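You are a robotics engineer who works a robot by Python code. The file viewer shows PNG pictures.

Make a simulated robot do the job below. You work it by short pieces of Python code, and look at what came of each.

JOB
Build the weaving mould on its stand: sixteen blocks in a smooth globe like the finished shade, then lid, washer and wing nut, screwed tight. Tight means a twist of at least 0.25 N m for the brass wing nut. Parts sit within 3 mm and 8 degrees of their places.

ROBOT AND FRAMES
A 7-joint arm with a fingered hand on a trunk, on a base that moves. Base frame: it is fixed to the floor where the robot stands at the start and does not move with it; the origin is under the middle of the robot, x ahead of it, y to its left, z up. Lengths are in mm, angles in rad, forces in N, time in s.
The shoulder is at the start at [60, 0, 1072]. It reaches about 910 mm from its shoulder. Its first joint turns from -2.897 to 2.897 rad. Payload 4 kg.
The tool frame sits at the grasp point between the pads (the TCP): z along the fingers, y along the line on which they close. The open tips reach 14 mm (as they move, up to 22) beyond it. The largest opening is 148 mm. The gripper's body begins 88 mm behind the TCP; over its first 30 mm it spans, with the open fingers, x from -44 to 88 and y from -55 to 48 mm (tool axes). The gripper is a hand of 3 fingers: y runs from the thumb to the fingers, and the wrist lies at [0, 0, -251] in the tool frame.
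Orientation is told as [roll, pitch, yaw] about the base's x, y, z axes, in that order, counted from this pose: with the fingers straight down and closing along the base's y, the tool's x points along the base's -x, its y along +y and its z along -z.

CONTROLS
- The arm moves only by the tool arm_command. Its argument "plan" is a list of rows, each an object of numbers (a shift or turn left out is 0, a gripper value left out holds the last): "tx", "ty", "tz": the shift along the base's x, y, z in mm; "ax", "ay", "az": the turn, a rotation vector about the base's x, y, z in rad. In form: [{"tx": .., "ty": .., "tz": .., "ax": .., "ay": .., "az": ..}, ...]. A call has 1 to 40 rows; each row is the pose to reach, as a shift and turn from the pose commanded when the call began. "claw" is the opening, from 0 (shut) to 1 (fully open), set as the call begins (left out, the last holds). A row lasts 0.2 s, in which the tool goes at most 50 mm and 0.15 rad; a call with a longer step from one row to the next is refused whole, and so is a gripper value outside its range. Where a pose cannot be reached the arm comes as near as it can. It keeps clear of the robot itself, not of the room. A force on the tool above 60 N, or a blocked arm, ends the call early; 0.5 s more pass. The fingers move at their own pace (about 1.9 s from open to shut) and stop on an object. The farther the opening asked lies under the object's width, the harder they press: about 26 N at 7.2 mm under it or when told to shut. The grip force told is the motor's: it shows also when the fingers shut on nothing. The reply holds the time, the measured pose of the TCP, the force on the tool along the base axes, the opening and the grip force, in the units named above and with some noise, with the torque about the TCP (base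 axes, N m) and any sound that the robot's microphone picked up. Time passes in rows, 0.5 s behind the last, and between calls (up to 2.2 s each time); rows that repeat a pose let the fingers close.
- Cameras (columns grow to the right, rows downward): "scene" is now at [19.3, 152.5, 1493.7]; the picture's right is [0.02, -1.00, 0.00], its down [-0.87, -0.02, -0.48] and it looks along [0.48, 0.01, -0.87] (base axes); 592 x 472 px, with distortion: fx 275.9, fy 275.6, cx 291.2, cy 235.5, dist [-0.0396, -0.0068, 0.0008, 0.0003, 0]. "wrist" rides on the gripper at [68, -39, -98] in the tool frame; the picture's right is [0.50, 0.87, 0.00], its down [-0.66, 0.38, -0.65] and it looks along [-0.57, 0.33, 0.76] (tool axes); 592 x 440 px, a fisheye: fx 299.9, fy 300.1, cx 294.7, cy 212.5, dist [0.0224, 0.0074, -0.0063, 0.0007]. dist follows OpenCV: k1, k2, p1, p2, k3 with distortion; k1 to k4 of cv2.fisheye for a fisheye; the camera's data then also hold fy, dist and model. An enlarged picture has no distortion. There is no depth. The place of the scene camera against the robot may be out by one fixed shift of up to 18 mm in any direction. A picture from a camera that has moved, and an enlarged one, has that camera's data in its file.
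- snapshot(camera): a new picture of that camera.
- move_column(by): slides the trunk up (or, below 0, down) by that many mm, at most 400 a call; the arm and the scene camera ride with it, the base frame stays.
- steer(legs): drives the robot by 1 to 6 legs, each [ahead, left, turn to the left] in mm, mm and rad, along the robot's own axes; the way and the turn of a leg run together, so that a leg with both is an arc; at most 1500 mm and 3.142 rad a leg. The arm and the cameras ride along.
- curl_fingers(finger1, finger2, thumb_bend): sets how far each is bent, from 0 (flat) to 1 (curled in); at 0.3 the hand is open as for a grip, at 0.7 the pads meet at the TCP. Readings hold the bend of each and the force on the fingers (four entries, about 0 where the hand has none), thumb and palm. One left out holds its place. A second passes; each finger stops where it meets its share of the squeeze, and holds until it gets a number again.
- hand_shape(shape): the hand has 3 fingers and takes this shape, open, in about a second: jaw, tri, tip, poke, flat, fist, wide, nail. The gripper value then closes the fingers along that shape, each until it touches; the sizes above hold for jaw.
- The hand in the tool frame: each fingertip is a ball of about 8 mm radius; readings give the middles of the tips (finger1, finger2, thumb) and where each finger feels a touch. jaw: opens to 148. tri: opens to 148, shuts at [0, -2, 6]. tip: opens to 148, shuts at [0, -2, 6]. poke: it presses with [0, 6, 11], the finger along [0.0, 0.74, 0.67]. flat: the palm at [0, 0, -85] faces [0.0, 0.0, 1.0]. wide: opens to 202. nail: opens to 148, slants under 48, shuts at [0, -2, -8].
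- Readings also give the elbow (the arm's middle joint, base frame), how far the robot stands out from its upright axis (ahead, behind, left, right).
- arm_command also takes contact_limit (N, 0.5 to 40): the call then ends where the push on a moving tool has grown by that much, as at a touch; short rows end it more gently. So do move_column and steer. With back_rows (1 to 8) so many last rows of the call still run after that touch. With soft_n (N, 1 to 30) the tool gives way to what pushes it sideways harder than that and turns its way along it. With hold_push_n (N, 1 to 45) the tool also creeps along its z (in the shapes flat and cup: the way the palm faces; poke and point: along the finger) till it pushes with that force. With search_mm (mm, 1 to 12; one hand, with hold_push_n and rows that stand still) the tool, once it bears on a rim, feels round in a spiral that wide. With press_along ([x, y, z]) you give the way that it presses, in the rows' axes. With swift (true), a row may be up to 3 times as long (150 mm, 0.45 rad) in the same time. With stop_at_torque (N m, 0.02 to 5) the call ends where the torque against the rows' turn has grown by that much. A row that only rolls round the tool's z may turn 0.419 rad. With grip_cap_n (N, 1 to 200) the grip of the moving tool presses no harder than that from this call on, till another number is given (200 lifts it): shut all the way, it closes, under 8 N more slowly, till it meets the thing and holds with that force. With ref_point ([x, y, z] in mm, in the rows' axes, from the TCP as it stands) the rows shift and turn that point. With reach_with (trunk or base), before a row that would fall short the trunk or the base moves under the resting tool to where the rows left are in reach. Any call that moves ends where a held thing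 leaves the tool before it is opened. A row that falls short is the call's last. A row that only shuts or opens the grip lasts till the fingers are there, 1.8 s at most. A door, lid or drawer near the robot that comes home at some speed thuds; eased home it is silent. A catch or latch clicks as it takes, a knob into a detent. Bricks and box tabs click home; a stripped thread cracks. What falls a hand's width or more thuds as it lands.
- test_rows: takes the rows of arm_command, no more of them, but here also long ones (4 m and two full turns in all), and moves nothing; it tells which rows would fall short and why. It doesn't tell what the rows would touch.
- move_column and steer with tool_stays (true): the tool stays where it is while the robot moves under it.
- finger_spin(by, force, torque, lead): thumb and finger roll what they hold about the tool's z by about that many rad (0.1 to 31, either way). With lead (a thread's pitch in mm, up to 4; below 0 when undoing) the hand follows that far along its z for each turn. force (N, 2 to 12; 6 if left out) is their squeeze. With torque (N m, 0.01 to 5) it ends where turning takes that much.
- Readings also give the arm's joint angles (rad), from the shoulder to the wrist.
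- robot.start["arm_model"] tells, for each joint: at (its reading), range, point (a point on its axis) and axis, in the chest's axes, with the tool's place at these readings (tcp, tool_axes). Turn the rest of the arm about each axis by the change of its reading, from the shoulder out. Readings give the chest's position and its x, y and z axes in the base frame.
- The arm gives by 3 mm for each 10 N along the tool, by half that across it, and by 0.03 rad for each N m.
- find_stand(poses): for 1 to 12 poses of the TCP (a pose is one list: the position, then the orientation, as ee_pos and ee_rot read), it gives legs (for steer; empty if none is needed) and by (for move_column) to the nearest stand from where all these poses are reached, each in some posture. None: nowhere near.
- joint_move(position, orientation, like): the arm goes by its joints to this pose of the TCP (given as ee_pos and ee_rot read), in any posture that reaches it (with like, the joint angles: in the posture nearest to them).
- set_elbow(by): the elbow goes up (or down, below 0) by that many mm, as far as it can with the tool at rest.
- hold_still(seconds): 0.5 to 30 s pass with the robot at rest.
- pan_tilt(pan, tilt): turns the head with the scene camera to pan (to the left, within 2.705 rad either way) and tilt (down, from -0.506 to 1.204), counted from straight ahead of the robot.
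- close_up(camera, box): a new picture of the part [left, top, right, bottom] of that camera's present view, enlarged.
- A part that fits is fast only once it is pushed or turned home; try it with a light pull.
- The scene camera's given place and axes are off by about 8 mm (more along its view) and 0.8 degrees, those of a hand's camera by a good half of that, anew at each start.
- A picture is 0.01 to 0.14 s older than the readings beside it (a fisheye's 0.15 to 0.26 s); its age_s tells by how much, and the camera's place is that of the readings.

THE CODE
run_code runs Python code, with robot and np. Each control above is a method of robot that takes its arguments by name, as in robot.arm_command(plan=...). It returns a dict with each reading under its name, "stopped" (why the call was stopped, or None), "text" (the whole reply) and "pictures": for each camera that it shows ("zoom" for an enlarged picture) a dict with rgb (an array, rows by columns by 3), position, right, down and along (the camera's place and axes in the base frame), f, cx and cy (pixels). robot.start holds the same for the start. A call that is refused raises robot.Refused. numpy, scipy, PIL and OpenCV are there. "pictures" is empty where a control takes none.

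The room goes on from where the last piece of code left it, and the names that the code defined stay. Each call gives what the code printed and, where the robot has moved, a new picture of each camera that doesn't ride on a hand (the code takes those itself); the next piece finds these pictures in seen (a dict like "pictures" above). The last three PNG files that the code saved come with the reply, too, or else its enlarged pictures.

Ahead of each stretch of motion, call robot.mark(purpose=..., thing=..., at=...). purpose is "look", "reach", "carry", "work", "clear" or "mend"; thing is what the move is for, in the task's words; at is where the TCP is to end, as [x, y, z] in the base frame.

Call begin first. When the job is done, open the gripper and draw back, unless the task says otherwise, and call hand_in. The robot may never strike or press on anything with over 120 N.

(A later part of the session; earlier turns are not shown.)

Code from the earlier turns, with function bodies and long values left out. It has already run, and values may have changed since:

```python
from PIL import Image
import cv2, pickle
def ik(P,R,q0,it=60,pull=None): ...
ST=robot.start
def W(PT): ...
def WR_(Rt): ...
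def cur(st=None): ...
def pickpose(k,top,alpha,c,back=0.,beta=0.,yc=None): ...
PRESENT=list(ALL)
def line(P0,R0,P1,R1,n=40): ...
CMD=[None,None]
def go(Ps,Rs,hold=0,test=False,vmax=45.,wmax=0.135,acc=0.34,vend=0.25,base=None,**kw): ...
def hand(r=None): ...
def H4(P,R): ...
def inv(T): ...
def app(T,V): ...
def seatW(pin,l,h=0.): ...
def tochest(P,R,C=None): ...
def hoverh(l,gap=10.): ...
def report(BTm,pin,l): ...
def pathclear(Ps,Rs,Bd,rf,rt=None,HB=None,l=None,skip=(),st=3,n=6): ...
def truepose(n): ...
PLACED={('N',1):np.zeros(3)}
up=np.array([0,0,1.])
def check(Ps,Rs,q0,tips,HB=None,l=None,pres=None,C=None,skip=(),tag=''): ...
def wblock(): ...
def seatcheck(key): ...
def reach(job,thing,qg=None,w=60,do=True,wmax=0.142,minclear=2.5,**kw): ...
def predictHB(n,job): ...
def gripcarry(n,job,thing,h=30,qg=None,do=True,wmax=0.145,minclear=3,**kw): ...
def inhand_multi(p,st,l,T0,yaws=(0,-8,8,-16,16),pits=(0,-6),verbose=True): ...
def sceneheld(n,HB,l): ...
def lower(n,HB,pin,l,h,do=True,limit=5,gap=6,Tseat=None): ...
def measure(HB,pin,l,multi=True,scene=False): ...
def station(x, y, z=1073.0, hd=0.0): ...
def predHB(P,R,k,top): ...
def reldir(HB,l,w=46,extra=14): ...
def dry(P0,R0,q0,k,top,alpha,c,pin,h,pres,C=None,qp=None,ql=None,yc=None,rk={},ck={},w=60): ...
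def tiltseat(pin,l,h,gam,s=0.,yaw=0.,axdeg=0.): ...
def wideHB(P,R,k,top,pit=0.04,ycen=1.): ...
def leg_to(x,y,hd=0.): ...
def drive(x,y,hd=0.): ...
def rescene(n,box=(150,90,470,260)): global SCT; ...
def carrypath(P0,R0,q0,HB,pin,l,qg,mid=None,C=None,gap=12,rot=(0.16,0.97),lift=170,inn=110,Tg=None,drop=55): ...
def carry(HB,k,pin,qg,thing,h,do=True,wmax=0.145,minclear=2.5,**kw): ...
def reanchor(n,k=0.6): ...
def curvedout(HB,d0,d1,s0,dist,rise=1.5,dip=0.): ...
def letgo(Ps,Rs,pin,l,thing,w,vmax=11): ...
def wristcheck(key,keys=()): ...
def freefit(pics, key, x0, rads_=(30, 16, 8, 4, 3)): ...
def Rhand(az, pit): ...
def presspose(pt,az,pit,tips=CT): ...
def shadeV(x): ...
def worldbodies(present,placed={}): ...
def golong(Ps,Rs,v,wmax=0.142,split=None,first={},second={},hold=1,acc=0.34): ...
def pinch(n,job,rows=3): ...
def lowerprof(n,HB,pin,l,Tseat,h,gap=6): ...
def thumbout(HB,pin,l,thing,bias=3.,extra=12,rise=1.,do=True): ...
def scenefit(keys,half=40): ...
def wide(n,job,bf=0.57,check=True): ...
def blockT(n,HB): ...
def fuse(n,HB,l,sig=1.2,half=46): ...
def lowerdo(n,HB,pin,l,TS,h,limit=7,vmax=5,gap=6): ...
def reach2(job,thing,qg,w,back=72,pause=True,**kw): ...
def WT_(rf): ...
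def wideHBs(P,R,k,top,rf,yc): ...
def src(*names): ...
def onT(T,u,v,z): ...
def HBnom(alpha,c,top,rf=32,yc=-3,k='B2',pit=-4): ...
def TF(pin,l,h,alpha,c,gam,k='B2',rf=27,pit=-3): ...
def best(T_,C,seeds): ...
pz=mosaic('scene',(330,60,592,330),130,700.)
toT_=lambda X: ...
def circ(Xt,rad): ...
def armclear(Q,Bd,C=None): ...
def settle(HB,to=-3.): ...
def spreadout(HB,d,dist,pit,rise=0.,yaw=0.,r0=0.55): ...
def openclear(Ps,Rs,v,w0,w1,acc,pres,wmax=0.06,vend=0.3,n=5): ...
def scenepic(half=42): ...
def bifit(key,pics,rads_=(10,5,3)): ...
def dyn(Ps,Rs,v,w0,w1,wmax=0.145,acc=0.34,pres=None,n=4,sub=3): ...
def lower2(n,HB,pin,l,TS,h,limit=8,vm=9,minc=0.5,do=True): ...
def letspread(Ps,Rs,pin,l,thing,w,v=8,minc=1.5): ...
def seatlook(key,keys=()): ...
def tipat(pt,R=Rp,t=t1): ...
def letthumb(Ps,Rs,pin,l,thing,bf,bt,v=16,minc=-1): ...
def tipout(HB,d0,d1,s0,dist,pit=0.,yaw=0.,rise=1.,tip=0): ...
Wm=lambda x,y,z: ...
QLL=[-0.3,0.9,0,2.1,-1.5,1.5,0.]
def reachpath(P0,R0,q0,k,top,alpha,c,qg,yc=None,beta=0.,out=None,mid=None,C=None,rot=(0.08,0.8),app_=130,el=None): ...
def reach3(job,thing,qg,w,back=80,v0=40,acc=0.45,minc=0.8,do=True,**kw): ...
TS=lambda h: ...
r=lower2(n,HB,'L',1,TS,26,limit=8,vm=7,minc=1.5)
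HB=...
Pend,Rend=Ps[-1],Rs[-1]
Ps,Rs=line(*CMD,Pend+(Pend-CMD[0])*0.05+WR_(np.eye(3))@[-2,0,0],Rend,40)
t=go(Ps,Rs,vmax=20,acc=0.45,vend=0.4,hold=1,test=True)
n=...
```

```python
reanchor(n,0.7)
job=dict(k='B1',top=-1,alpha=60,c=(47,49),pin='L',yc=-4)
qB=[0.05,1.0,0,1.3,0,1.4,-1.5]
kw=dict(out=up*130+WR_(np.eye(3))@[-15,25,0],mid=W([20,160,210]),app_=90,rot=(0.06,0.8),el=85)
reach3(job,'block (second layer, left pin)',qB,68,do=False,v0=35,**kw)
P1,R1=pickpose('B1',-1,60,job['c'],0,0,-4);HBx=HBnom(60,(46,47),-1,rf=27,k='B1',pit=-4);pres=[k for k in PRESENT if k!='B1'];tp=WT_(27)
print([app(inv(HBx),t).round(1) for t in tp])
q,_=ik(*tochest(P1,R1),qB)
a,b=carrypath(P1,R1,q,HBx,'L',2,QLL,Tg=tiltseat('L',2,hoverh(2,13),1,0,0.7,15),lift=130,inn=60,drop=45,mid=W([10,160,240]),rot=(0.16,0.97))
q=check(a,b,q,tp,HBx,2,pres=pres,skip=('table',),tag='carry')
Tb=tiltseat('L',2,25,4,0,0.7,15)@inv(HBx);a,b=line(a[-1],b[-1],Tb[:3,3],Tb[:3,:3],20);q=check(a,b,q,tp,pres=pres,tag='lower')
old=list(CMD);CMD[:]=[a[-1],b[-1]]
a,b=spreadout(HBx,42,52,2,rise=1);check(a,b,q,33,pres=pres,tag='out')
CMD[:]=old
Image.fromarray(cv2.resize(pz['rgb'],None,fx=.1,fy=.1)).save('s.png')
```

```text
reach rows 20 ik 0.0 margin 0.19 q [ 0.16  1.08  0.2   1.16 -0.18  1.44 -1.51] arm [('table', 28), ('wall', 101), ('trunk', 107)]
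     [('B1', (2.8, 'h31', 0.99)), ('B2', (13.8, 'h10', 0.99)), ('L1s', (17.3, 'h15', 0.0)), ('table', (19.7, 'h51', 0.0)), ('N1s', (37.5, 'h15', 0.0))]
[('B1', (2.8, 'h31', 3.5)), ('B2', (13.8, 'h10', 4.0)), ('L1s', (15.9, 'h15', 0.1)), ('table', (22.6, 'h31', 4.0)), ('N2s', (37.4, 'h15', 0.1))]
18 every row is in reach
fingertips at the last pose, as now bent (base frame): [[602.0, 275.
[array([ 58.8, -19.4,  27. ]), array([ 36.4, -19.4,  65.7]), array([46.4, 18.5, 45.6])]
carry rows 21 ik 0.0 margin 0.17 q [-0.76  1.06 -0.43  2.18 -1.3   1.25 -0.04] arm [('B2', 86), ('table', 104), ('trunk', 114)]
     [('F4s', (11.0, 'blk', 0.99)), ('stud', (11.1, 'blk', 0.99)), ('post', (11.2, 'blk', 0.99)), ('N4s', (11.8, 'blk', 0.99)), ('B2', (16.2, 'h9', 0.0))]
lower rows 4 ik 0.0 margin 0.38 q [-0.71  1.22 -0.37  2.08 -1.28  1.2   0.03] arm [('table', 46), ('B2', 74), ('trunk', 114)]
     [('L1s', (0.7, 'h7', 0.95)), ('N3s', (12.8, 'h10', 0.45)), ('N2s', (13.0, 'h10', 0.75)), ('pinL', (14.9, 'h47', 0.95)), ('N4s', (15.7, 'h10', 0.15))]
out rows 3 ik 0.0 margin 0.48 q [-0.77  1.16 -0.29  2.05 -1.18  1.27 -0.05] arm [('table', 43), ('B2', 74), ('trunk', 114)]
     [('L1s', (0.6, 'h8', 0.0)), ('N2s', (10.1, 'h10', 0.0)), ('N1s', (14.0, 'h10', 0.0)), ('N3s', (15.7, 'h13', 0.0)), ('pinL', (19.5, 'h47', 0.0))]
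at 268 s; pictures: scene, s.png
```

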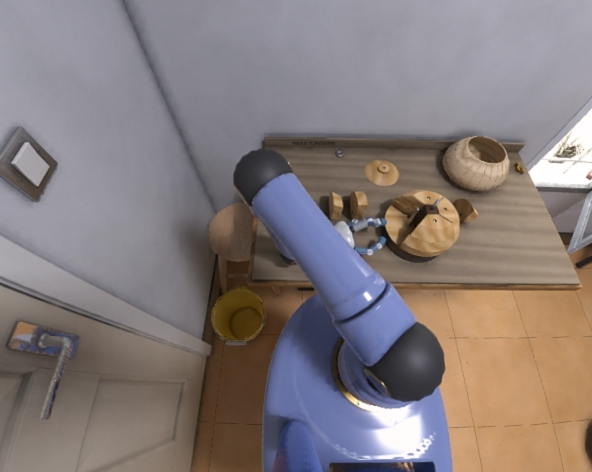

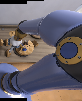

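```python
n=reach3(job,'block (second layer, left pin)',qB,68,v0=35,**kw)
if n and np.linalg.norm(truepose(n)[:3,3]-P1)<2.8:
    HB=wide(n,job,bf=0.6);HB=settle(HB,-4)
```

```text
reach rows 20 ik 0.0 margin 0.19 q [ 0.16  1.08  0.2   1.16 -0.18  1.44 -1.51] arm [('table', 28), ('wall', 101), ('trunk', 107)]
     [('B1', (2.8, 'h31', 0.99)), ('B2', (13.8, 'h10', 0.99)), ('L1s', (17.3, 'h15', 0.0)), ('table', (19.7, 'h51', 0.0)), ('N1s', (37.5, 'h15', 0.0))]
[('B1', (2.8, 'h31', 3.5)), ('B2', (13.8, 'h10', 4.0)), ('L1s', (15.9, 'h15', 0.1)), ('table', (22.6, 'h31', 4.0)), ('N2s', (37.4, 'h15', 0.1))]
18 every row is in reach
fingertips at the last pose, as now bent (base frame): [[602.0, 275.
rows 18 stopped None t 271.3 err [-1.54  0.66  1.5 ] [-0.05  0.14 -0.  ] F [0.4, -0.1, 0.6] M [0.03, 0.02, -0.01] q [0.106, 0.986, 0.173, 1.096, -0.209, 1.653, -1.461] {}
W71 fit [  0.44 465.  ] pic-cmd [-1.18 -0.58  1.84] [-0.99  0.4   0.17] pic-read [ 0.35 -1.24  0.35] [-0.93  0.26  0.17]
rows 7 stopped None t 272.9 err [-0.27  0.13 -0.7 ] [ 0.68 -0.02 -0.11] F [0.1, 0.6, -0.4] M [-0.01, 0.02, 0.0] q [0.169, 1.079, 0.202, 1.161, -0.176, 1.442, -1.518] {}
W72 fit [  0.35 277.  ] pic-cmd [ 0.29 -0.28 -0.52] [ 0.71 -0.23  0.01] pic-read [ 0.56 -0.41  0.18] [ 0.03 -0.21  0.12]
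[array([ 66.9, -25.3,  16. ]), array([ 30.7, -24.7,  78.4]), array([48.3, 38.2, 47.2])]
before [array([ 66.9, -25.3,  16. ]), array([ 30.7, -24.7,  78.4]), array([48.3, 38.2, 47.2])]
{'width': 30.2, 'grip_force': 20.0, 'bend': [0.59, 0.59, 0.64], 'finger forces': [10.0, 9.7, 0.0, 0.0, 19.4, 0.1], 'fingertips': [[23.9, 14.5, 7.5], [-24.0, 14.6, 6.6], [-0.2, -22.9, 9.3]], 'touch': [[24.2, 9.8, 7.5], [-24.3, 10.1, 7.0], [0.1, -18.2, 8.5]]}
inhand 182 / 212 shift [ 0.32  3.55 -0.25] turn (pitch,yaw,roll) [ 1.81 -0.23 -0.56]
(np.float64(1.8), np.float64(-0.6)) [array([ 58.8, -16. ,  26.2]), array([ 35.8, -15.6,  68.2]), array([44.4, 21.5, 45.3])]
at 274 s; pictures: scene, o.png, w.png
```

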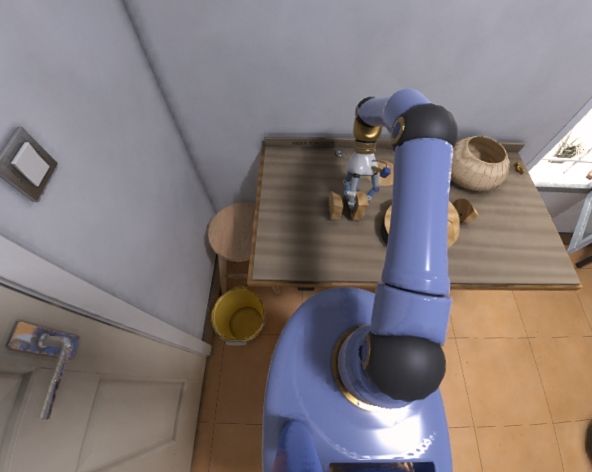

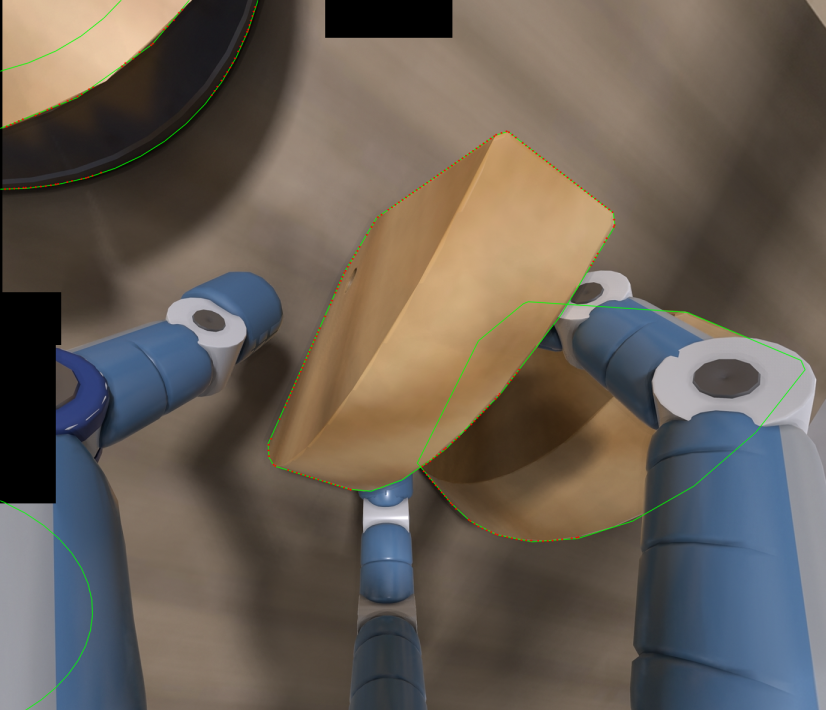

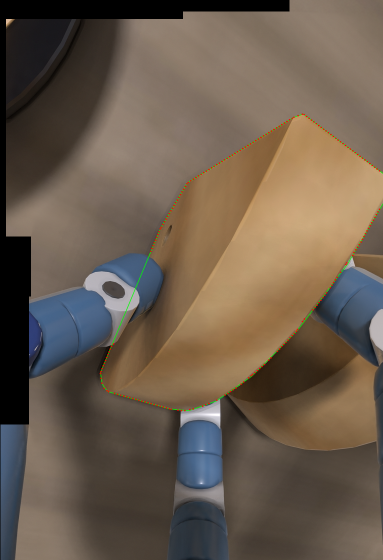

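```python
ck=dict(Tg=tiltseat('L',2,hoverh(2,12),0.5,0.1,0.8,15),lift=130,inn=60,drop=45,mid=W([10,160,240]),rot=(0.16,0.97))
ok=carry(HB,'B1','L',QLL,'block (second layer, left pin)',25,**ck)
if ok:
    n,HB=measure(HB,'L',2,multi=True);fuse(n,HB,2);report(blockT(n,HB),'L',2)
    for h,g in((27,3),(25,4),(24,4.5),(26,3)):
        T_=tiltseat('L',2,h,g,0.5,0,15)@inv(HB);print(h,g,pathclear([T_[:3,3]],[T_[:3,:3]],worldbodies(PRESENT),ST['fingertips'],n=2))
```

```text
carry rows 20 ik 0.0 margin 0.18 q [-0.56  1.01 -0.23  2.18 -1.4   1.43  0.01] arm [('B2', 86), ('table', 101), ('trunk', 114)]
     [('F4s', (10.3, 'blk', 0.99)), ('post', (10.4, 'blk', 0.99)), ('N4s', (11.0, 'blk', 0.99)), ('stud', (11.4, 'blk', 0.99)), ('B2', (17.2, 'h9', 0.0))]
22 every row is in reach
fingertips at the last pose, as now bent (base frame): [[558.0, 128.0, 904.0], True
rows 22 stopped None t 278.8 err [ 0.23  1.72 -0.39] [ 0.57  0.14 -0.18] F [0.3, 0.4, -1.1] M [0.02, 0.0, 0.01] q [-0.564, 1.002, -0.227, 2.18, -1.398, 1.431, 0.005] {}
{'width': 29.5, 'grip_force': 20.2, 'bend': [0.6, 0.6, 0.64], 'finger forces': [10.4, 10.3, 0.0, 0.1, 19.7, 0.0], 'fingertips': [[23.0, 13.6, 6.1], [-22.2, 13.4, 5.7], [-0.6, -25.3, 8.8]], 'touch': [[23.5, 7.9, 6.7], [-22.8, 7.4, 7.8], [0.1, -20.0, 7.7]]}
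inhand 208 / 230 shift [-0.18 -3.35 -0.2 ] turn (pitch,yaw,roll) [-0.45 -0.06  0.35]
W73 fit [  0.42 231.  ] pic-cmd [-0.05 -0.45 -1.92] [ 0.81 -0.05  0.74] pic-read [-0.28 -2.18 -1.52] pitch (np.float64(-4.4), np.float64(-0.2)) tips [array([ 58.4, -20. ,  26.7]), array([ 36.2, -19.7,  66.1]), array([47. , 19.1, 47.2])]
hole offset [ 0.5   0.41 94.42] turn [ 1.77 -0.36  1.63]
fuse shift [0.36 1.23 0.15] turn [-0.7  -0.06 -0.79] cam [0.01 0.02 0.  ] pts 102 101 med 0.07
hole offset [ 0.68  1.47 94.74] turn [ 1.07 -0.42  0.84]
27 3 [('L1s', (0.2, 'h7', 0.0)), ('N2s', (14.0, 'h10', 0.0))]
25 4 [('L1s', (-0.5, 'h8', 0.0)), ('N2s', (14.2, 'h10', 0.0))]
24 4.5 [('L1s', (-0.9, 'h8', 0.0)), ('N2s', (14.2, 'h10', 0.0))]
26 3 [('L1s', (-0.5, 'h8', 0.0)), ('N2s', (14.0, 'h10', 0.0))]
at 279 s; pictures: scene, o.png, s.png
```

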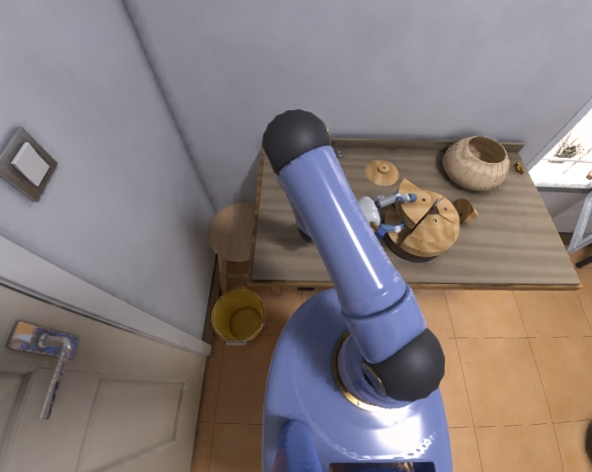

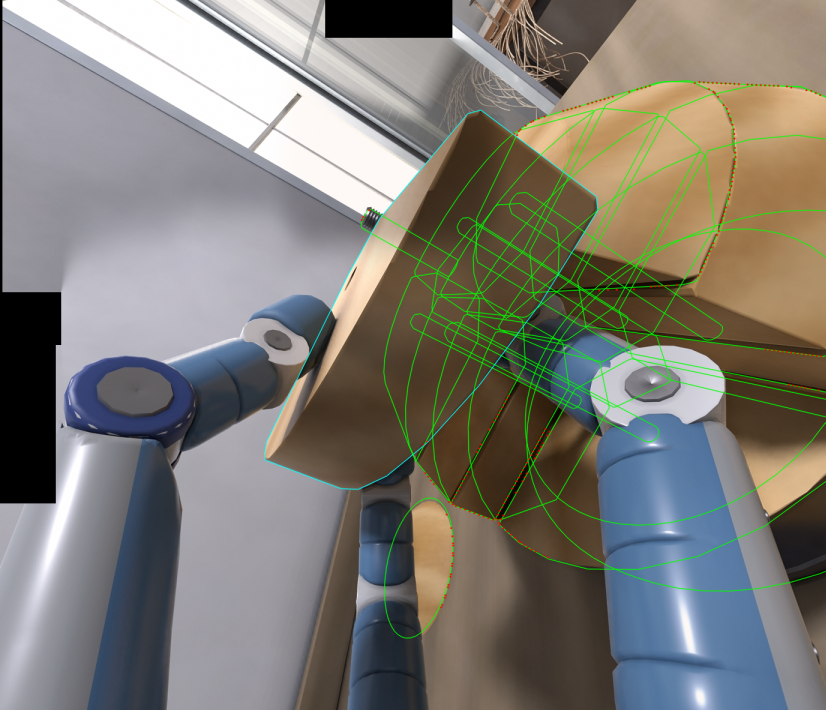

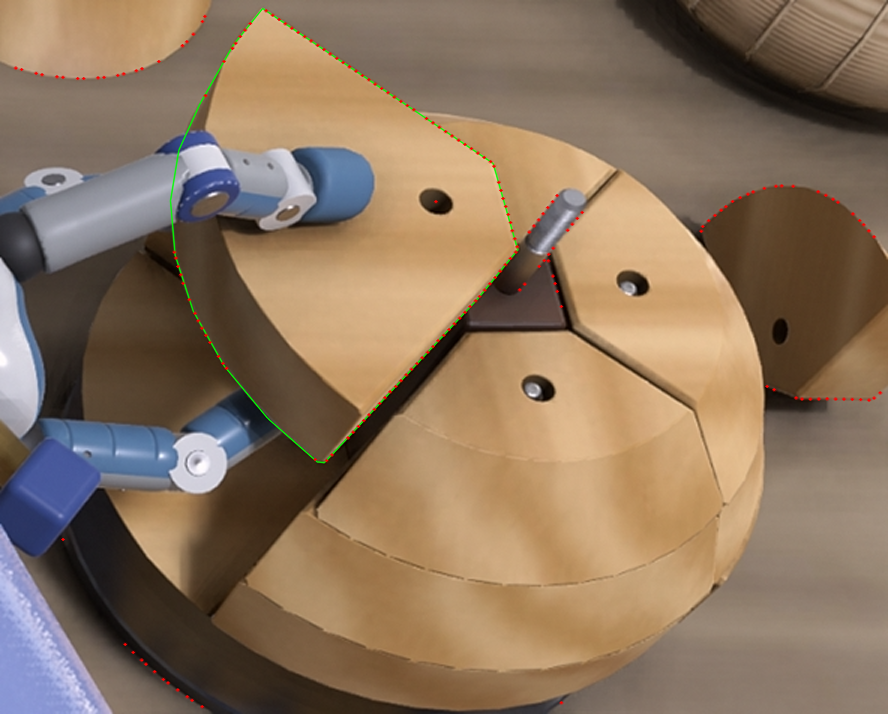

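```python
TS=lambda h:tiltseat('L',2,h,np.interp(h,[25,45,85],[3.3,1,0.5]),np.interp(h,[25,45],[0.6,0.2]),np.interp(h,[25,40,62],[0.7,0.7,1.1]),15)
r=lower2(n,HB,'L',2,TS,25,limit=8,vm=7,minc=-2)
if r:
    n,HB=measure(HB,'L',2,multi=False)
```

```text
lower rows 4 ik 0.0 margin 0.38 q [-0.54  1.19 -0.19  2.07 -1.39  1.39  0.07] arm [('table', 39), ('B2', 75), ('trunk', 111)]
     [('L1s', (0.7, 'h7', 0.99)), ('N3s', (11.2, 'h10', 0.41)), ('N2s', (11.8, 'h10', 0.73)), ('N4s', (14.3, 'h10', 0.41)), ('N1s', (16.3, 'h10', 0.99))]
15 every row is in reach
fingertips at the  ('L1s', (0.7, 'h7', 0.99))
rows 15 stopped None t 282.2 err [-0.05  1.33 -1.07] [ 0.22  0.11 -0.23] F [-1.4, 2.4, 0.5] M [-0.1, -0.02, -0.06] q [-0.539, 1.18, -0.192, 2.068, -1.382, 1.393, 0.061] {}
{'width': 29.3, 'grip_force': 20.3, 'bend': [0.6, 0.6, 0.63], 'finger forces': [10.2, 10.2, 0.0, 0.0, 20.2, 0.0], 'fingertips': [[23.0, 13.6, 6.1], [-23.5, 12.9, 4.8], [-0.6, -25.3, 8.8]], 'touch': [[23.5, 6.7, 6.1], [-23.1, 8.2, 7.0], [0.3, -19.6, 7.5]]}
inhand 186 / 218 shift [ 0.01 -0.21 -0.32] turn (pitch,yaw,roll) [ 0.72  0.74 -0.3 ]
W74 fit [  0.46 358.  ] pic-cmd [ 0.16  0.67 -0.22] [-0.08  0.04  0.42] pic-read [ 0.22 -0.66  0.86] pitch (np.float64(-3.7), np.float64(-0.5)) tips [array([ 58. , -20.3,  26.6]), array([ 36.5, -19.3,  67.8]), array([46.5, 18.9, 46.8])]
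hole offset [-0.41  0.46 27.51] turn [2.3  1.29 0.42]
at 282 s; pictures: scene, o.png
```

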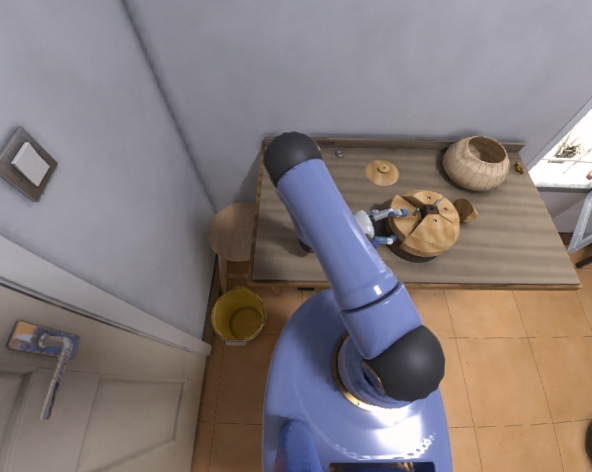

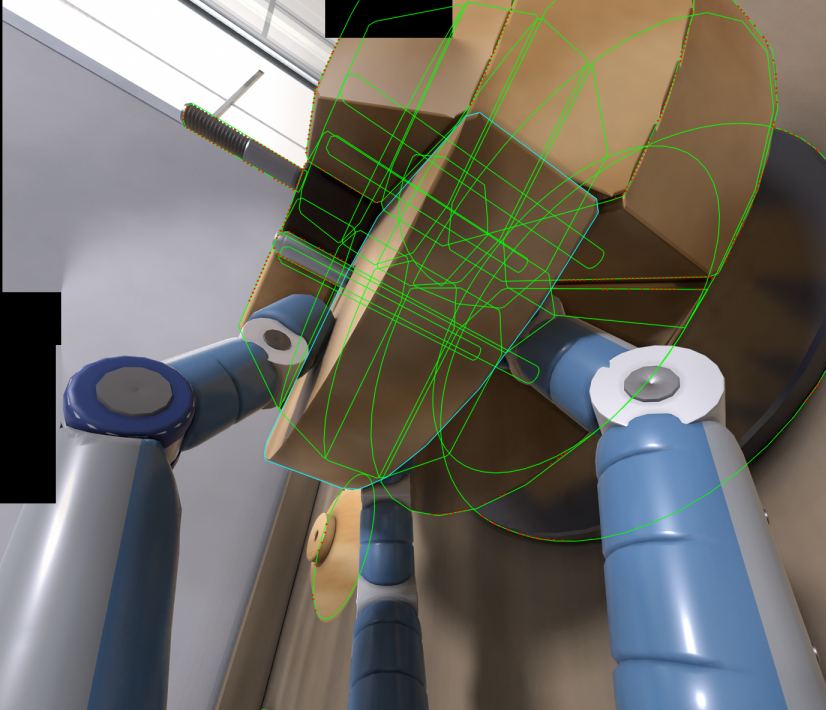

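```python
reanchor(n,0.6)
def letclaw(Ps,Rs,pin,l,thing,w,v=16,acc=0.2,minc=-1.5):
    t=go(Ps,Rs,vmax=v,wmax=0.08,acc=acc,vend=0.4,hold=1,test=True);d=dyn(Ps,Rs,v,36,w,wmax=0.08,acc=acc);print(t[0],t[1][:30],d)
    PLACED[pin,l]=np.zeros(3);print('end',pathclear(Ps[-1:],Rs[-1:],worldbodies(PRESENT+[(pin,l)]),w/2+8,n=2))
    if t[1].startswith('every row') and d[0][1][0]>minc:
        robot.mark(purpose='clear',thing=thing,at=list(map(float,Ps[-1])))
        go(Ps,Rs,vmax=v,wmax=0.08,acc=acc,vend=0.4,hold=1,claw=w/148);PRESENT.append((pin,l));hand();return True
Ps,Rs=spreadout(HB,41,56,2,rise=1,r0=-0.5)
if letclaw(Ps,Rs,'L',2,'block (second layer, left pin)',52,v=18): n=seatlook(('L',2))
```

```text
8 every row is in reach
fingerti [('L1s', (-0.3, 'h8', 0.1)), ('N2s', (10.5, 'h10', 0.1)), ('N1s', (13.8, 'h10', 0.1)), ('N3s', (16.2, 'h13', 0.1))]
end [('L2s', (13.0, 'h15', 0.0)), ('B2', (18.5, 'h17', 0.0))]
rows 8 stopped None t 284.5 err [ 0.28  1.14 -0.65] [ 0.45  0.33 -0.54] F [0.2, 1.0, 0.9] M [0.01, 0.01, 0.02] q [-0.606, 1.136, -0.113, 2.032, -1.278, 1.44, -0.01] {}
{'width': 53.1, 'grip_force': 0.0, 'bend': [0.56, 0.56, 0.55], 'finger forces': [0.0, 0.0, 0.0, 0.0, 0.0, 0.1], 'fingertips': [[28.9, 16.2, 5.3], [-28.7, 16.8, 5.9], [0.1, -34.2, 5.7]]}
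W75 fit [  0.52 389.  ] pic-cmd [ 0.83  0.13 -1.26] [ 0.11  0.17 -0.43] pic-read [ 0.54 -1.   -0.61] [-0.34 -0.16  0.1 ]
('L', 2) shift [0.9 0.4] yaw -0.1 up 0.3 n [224, 97] med 0.24
at 284 s; pictures: scene, o.png, s.png
```

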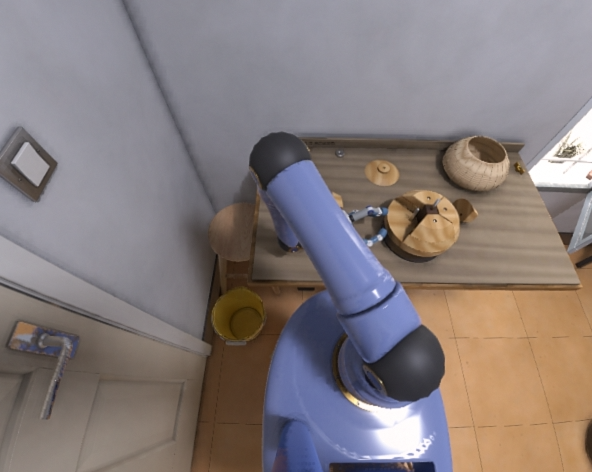

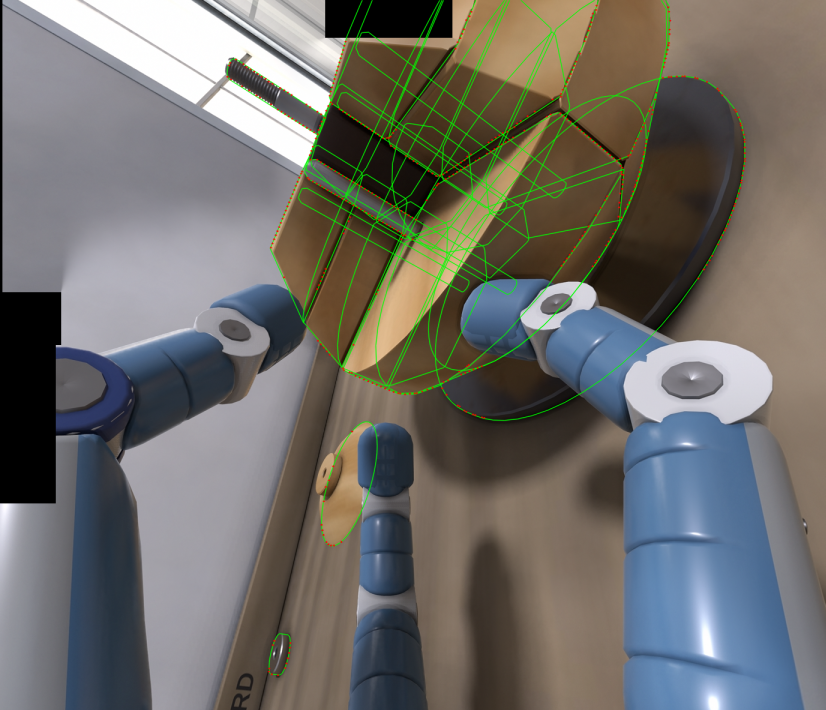

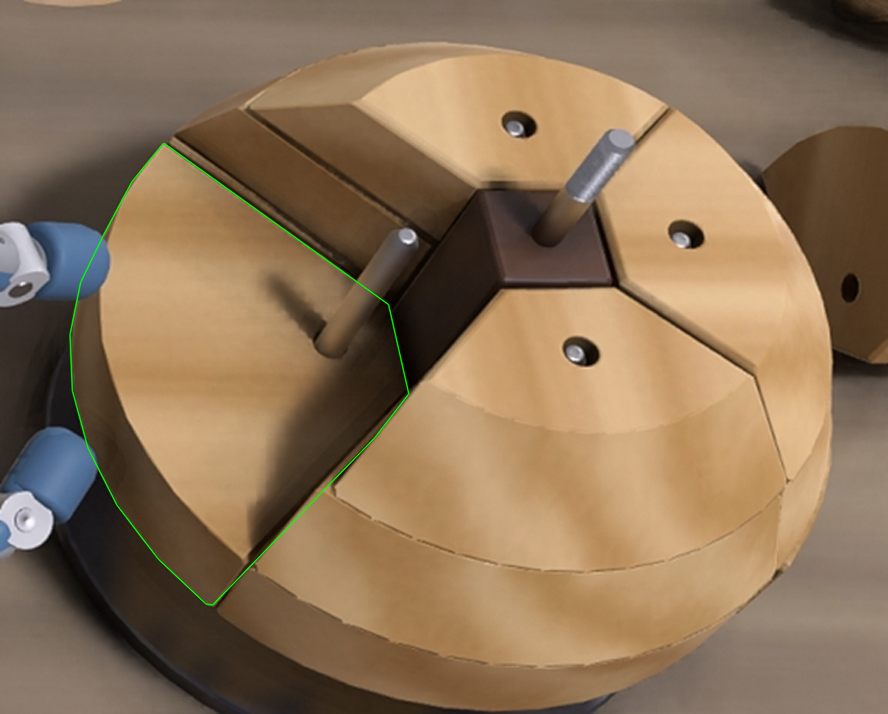

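```python
reanchor(n,0.7)
job=dict(k='B2',top=-1,alpha=63,c=(46,48),pin='L',yc=-4)
qB=[-0.05,1.0,0,1.3,0,1.4,-1.45]
kw=dict(out=up*110+WR_(np.eye(3))@[-15,25,0],mid=W([20,200,210]),app_=90,rot=(0.06,0.8),el=85)
P1,R1=pickpose('B2',-1,63,job['c'],0,0,-4)
n=reach3(job,'block (third layer, left pin)',qB,68,v0=35,**kw)
if n and np.linalg.norm(truepose(n)[:3,3]-P1)<2.8:
    HB=wide(n,job,bf=0.595);HB=settle(HB,-4)
```

```text
reach rows 20 ik 0.0 margin 0.15 q [ 0.12  1.05  0.31  1.24 -0.22  1.36 -1.35] arm [('table', 47), ('wall', 114), ('trunk', 133)]
     [('B2', (2.7, 'h15', 0.88)), ('L2s', (11.4, 'h15', 0.0)), ('L1s', (17.4, 'h15', 0.0)), ('table', (23.3, 'h31', 0.99)), ('N2s', (45.3, 'h15', 0.0))]
[('B2', (2.7, 'h15', 3.5)), ('L2s', (12.7, 'h15', 0.1)), ('L1s', (21.5, 'h15', 0.1)), ('table', (23.3, 'h31', 4.0)), ('N2s', (46.1, 'h15', 0.1))]
17 every row is in reach
fingertips at the last pose, as now bent (base frame): [[581.0, 338.
rows 17 stopped None t 288.0 err [-0.3  -0.36  0.92] [ 0.16 -0.08 -0.16] F [0.3, 0.1, -0.1] M [-0.01, 0.03, 0.01] q [0.072, 0.955, 0.302, 1.166, -0.239, 1.58, -1.302] {}
W76 fit [  0.24 152.  ] pic-cmd [-4.18  1.15 -3.88] [-1.26 -2.32 -0.09] pic-read [-3.88  1.51 -4.79] [-1.42 -2.23  0.06]
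rows 7 stopped None t 289.7 err [ 2.17 -1.21  1.26] [0.42 0.76 0.  ] F [0.5, -0.3, -0.1] M [0.02, 0.02, -0.03] q [0.122, 1.061, 0.319, 1.215, -0.22, 1.388, -1.365] {}
W77 fit [  0.1 164. ] pic-cmd [ 2.1  -1.44  1.56] [0.24 0.67 0.1 ] pic-read [-0.07 -0.23  0.3 ] [-0.18 -0.09  0.1 ]
[array([ 65.8, -23. ,  15.2]), array([ 33.2, -22.2,  78.7]), array([49.1, 39.7, 47.8])]
at 290 s; pictures: scene, o.png
```

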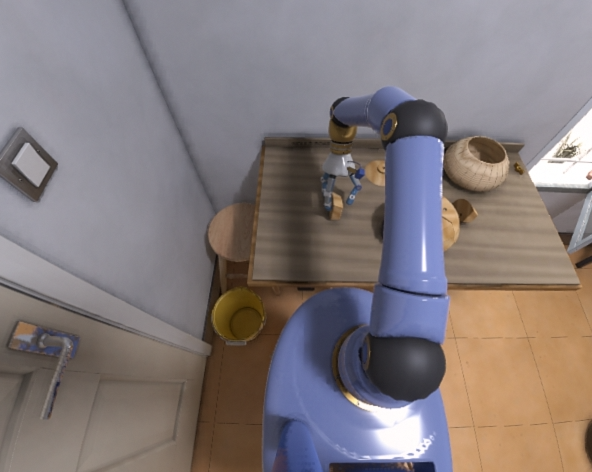

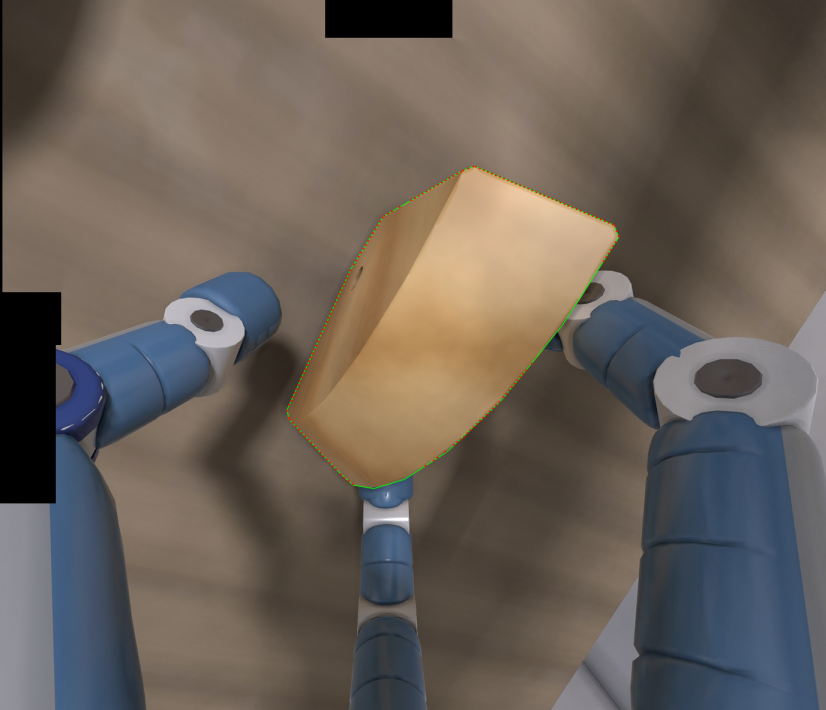

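```python
HB=wide(n,job,bf=0.595);HB=settle(HB,-4)
ck=dict(Tg=tiltseat('L',3,hoverh(3,12),1,0.1,1.0,15),lift=120,inn=60,drop=45,mid=W([0,190,235]),rot=(0.12,0.97))
ok=ST['grip_force']>15 and carry(HB,'B2','L',QLL,'block (third layer, left pin)',25,**ck)
if ok:
    n,HB=measure(HB,'L',3,multi=True);fuse(n,HB,3);report(blockT(n,HB),'L',3)
    for h,g in((27,3),(25,4),(24,4.5),(26,3)):
        T_=tiltseat('L',3,h,g,0.5,0,15)@inv(HB);print(h,g,pathclear([T_[:3,3]],[T_[:3,:3]],worldbodies(PRESENT),ST['fingertips'],n=2))
```

```text
before [array([ 65.8, -23. ,  15.2]), array([ 33.2, -22.2,  78.7]), array([49.1, 39.7, 47.8])]
{'width': 30.9, 'grip_force': 21.4, 'bend': [0.57, 0.57, 0.66], 'finger forces': [10.5, 10.6, 0.1, 0.0, 21.8, 0.0], 'fingertips': [[24.2, 17.7, 7.1], [-24.9, 17.8, 7.2], [-0.1, -19.2, 9.0]], 'touch': [[25.2, 11.6, 6.8], [-25.0, 11.4, 6.6], [-0.1, -16.0, 8.9]]}
inhand 169 / 194 shift [0.27 1.12 0.06] turn (pitch,yaw,roll) [-0.01  0.12 -0.07]
(np.float64(-0.0), np.float64(-0.1)) [array([ 59.5, -18. ,  25.8]), array([ 36.8, -18.1,  69.3]), array([46.6, 18.9, 46.4])]
carry rows 20 ik 0.0 margin 0.21 q [-0.49  0.98 -0.14  2.23 -1.48  1.5   0.05] arm [('table', 105), ('wall', 128), ('trunk', 101)]
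     [('F4s', (10.1, 'blk', 0.99)), ('post', (10.2, 'blk', 0.99)), ('N4s', (10.9, 'blk', 0.99)), ('stud', (11.2, 'blk', 0.99)), ('pinL', (14.3, 'blk', 0.99))]
21 every row is in reach
fingertips at the last pose, as now bent (base frame): [[556.0, 128.0, 904.0], True
rows 21 stopped None t 295.4 err [0.19 1.26 0.42] [ 0.59  0.29 -0.11] F [0.4, 0.4, 0.3] M [0.0, 0.01, 0.01] q [-0.483, 0.967, -0.131, 2.229, -1.477, 1.501, 0.042] {}
{'width': 30.1, 'grip_force': 21.7, 'bend': [0.58, 0.58, 0.66], 'finger forces': [11.2, 11.2, 0.0, 0.1, 21.4, 0.1], 'fingertips': [[24.5, 15.7, 7.0], [-24.5, 16.3, 7.8], [0.3, -22.9, 9.0]], 'touch': [[25.4, 10.5, 6.9], [-24.2, 10.7, 6.8], [-0.5, -17.3, 9.4]]}
inhand 148 / 170 shift [-0.36 -1.3   0.9 ] turn (pitch,yaw,roll) [-1.25 -0.69  0.21]
W78 fit [  0.4 212. ] pic-cmd [0.43 1.14 2.  ] [0.73 0.37 0.17] pic-read [ 0.24 -0.12  1.57] pitch (np.float64(-5.3), np.float64(0.1)) tips [array([ 60.3, -18.9,  25.4]), array([ 36.4, -19.5,  68.2]), array([50.2, 19.6, 47.5])]
hole offset [ 1.74  0.97 67.85] turn [3.01 0.63 1.88]
fuse shift [-0.53 -0.22 -2.99] turn [-0.1   0.11 -0.68] cam [ 0.05  0.04 -0.01] pts 84 94 med 0.08
hole offset [ 1.02  0.71 64.89] turn [2.92 0.72 1.2 ]
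27 3 [('L2s', (2.1, 'h8', 0.0)), ('N3s', (13.0, 'h10', 0.0))]
25 4 [('L2s', (1.1, 'h8', 0.0)), ('N3s', (13.1, 'h10', 0.0))]
24 4.5 [('L2s', (0.7, 'h8', 0.0)), ('N3s', (13.2, 'h10', 0.0))]
26 3 [('L2s', (1.1, 'h8', 0.0)), ('N3s', (13.0, 'h10', 0.0))]
at 295 s; pictures: scene, w.png, o.png, s.png
```

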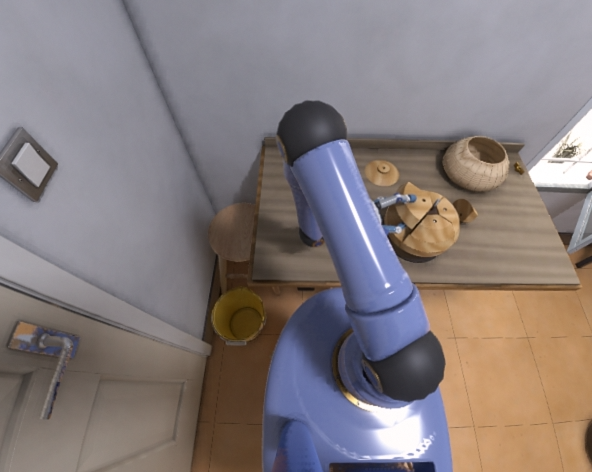

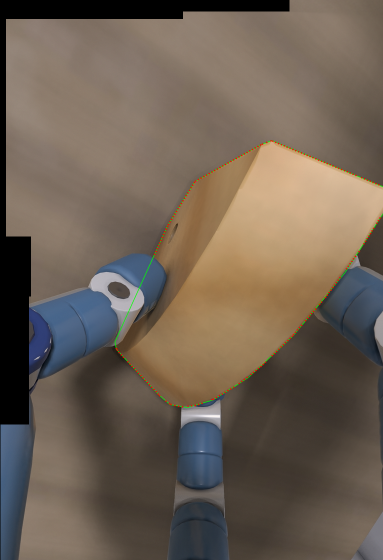

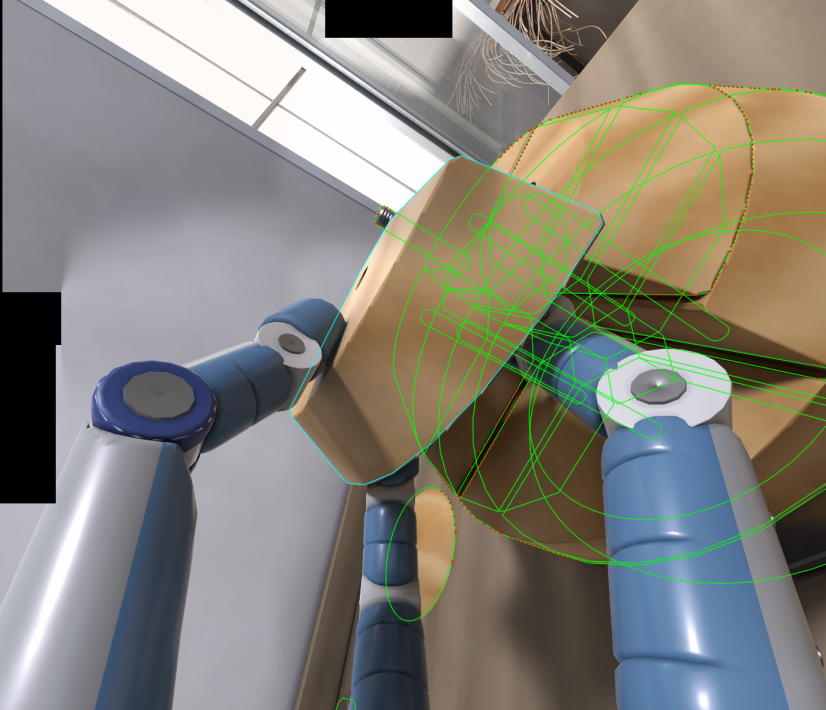

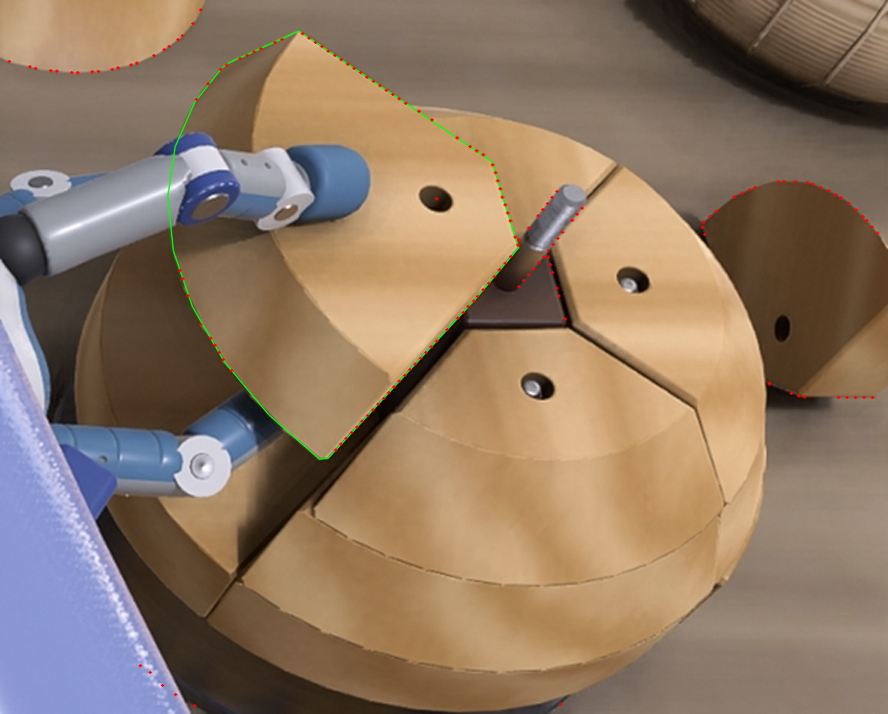

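```python
TS=lambda h:tiltseat('L',3,h,np.interp(h,[25,40,58],[3.3,1.5,1.5]),np.interp(h,[25,45],[0.5,0.2]),np.interp(h,[25,34,45],[0.4,0.7,1.2]),15)
r=lower2(n,HB,'L',3,TS,25,limit=8,vm=6,minc=-2)
if r:
    n,HB=measure(HB,'L',3,multi=False)
```

```text
lower rows 3 ik 0.0 margin 0.34 q [-0.47  1.1  -0.12  2.15 -1.46  1.5   0.09] arm [('table', 61), ('L2s', 177), ('trunk', 100)]
     [('L2s', (0.8, 'h7', 0.99)), ('N3s', (10.3, 'h10', 0.61)), ('N4s', (13.2, 'h10', 0.32)), ('N2s', (15.7, 'h9', 0.99)), ('pinL', (21.5, 'h47', 0.99))]
11 every row is in reach
fingertips at the  ('L2s', (0.8, 'h7', 0.99))
rows 11 stopped None t 297.9 err [-0.04  1.39 -0.58] [0.27 0.13 0.11] F [0.3, 0.9, -1.6] M [0.03, 0.02, -0.02] q [-0.476, 1.096, -0.122, 2.15, -1.457, 1.494, 0.089] {}
{'width': 30.1, 'grip_force': 21.8, 'bend': [0.58, 0.58, 0.66], 'finger forces': [11.4, 11.3, 0.0, 0.0, 21.6, 0.0], 'fingertips': [[24.8, 16.9, 6.9], [-24.5, 16.3, 7.8], [0.3, -22.9, 9.0]], 'touch': [[23.9, 10.1, 7.6], [-23.9, 10.8, 7.3], [0.5, -17.0, 10.0]]}
inhand 151 / 178 shift [-0.05 -0.13 -0.24] turn (pitch,yaw,roll) [ 0.47  0.31 -0.24]
W79 fit [  0.36 335.  ] pic-cmd [ 0.78  0.57 -0.62] [0.31 0.17 0.27] pic-read [ 0.82 -0.81 -0.03] pitch (np.float64(-4.8), np.float64(-0.1)) tips [array([ 60.2, -20.3,  25. ]), array([ 36.4, -19.6,  68.2]), array([49.9, 19.5, 47.2])]
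hole offset [ 0.75  0.11 26.08] turn [2.3  0.76 0.86]
at 298 s; pictures: scene, o.png
```

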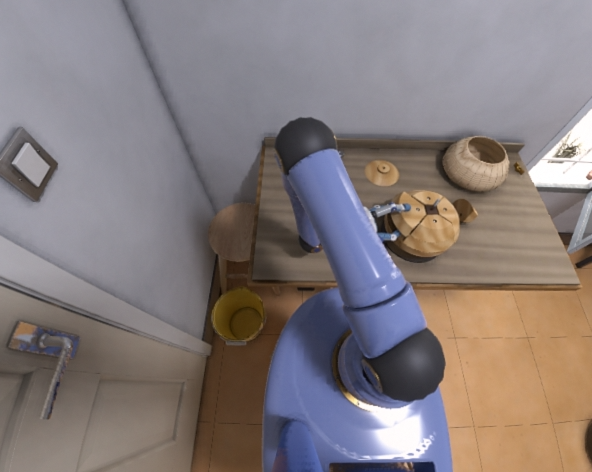

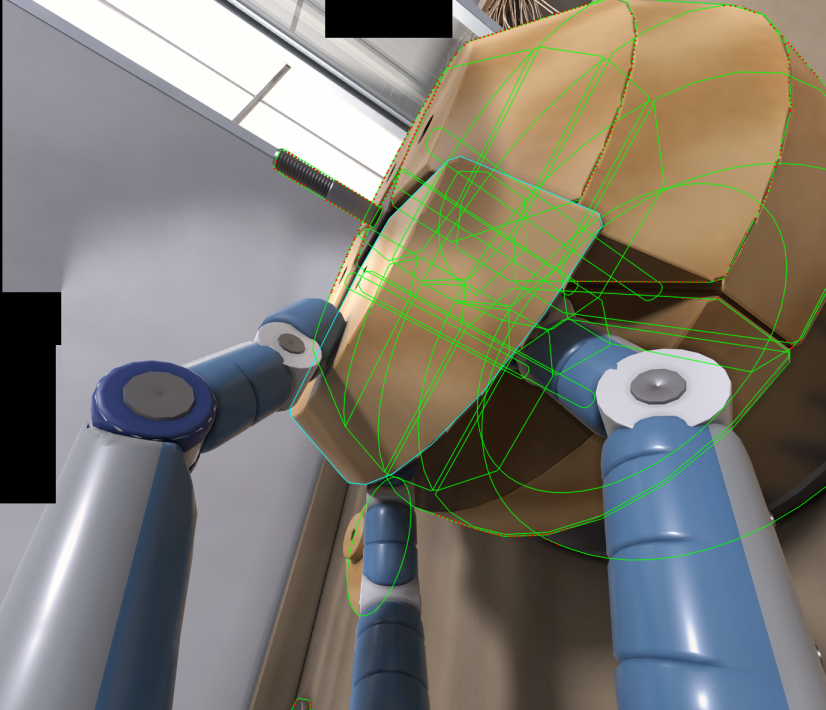

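```python
reanchor(n,0.6)
Ps,Rs=spreadout(HB,44,54,2,rise=1,r0=-0.5)
if letclaw(Ps,Rs,'L',3,'block (third layer, left pin)',52,v=18): n=seatlook(('L',3),[('F',4),('N',4)])
```

```text
7 every row is in reach
fingerti [('L2s', (0.7, 'h8', 0.1)), ('N3s', (10.2, 'h10', 0.1)), ('N2s', (14.7, 'h10', 0.1)), ('N4s', (17.5, 'h13', 0.1))]
end [('L3s', (19.4, 'h15', 0.0)), ('L2s', (20.4, 'h15', 0.0))]
rows 7 stopped None t 299.8 err [0.71 0.26 1.36] [ 0.39  0.1  -0.68] F [-0.3, 0.8, -0.5] M [-0.01, -0.01, 0.03] q [-0.539, 1.059, -0.044, 2.094, -1.346, 1.534, 0.007] {}
{'width': 53.7, 'grip_force': 0.1, 'bend': [0.54, 0.56, 0.56], 'finger forces': [0.1, 0.1, 0.0, 0.0, 0.0, 0.0], 'fingertips': [[31.1, 18.9, 6.9], [-29.7, 16.6, 6.6], [-0.6, -34.6, 5.3]]}
W80 fit [  0.45 374.  ] pic-cmd [ 0.06  0.17 -0.53] [ 0.52  0.07 -0.22] pic-read [-0.65 -0.1  -1.89] [ 0.13 -0.03  0.46]
('L', 3) shift [ 0.3 -0. ] yaw 0.1 up 0.1 n [225, 77] med 0.38
('F', 4) shift [-0.7  1.1] yaw 3.4 up 0.1 n [67, 45] med 0.26
('N', 4) shift [0.8 0.3] yaw 2.8 up 0.4 n [124, 165] med 0.6
at 300 s; pictures: scene, o.png, s.png
```

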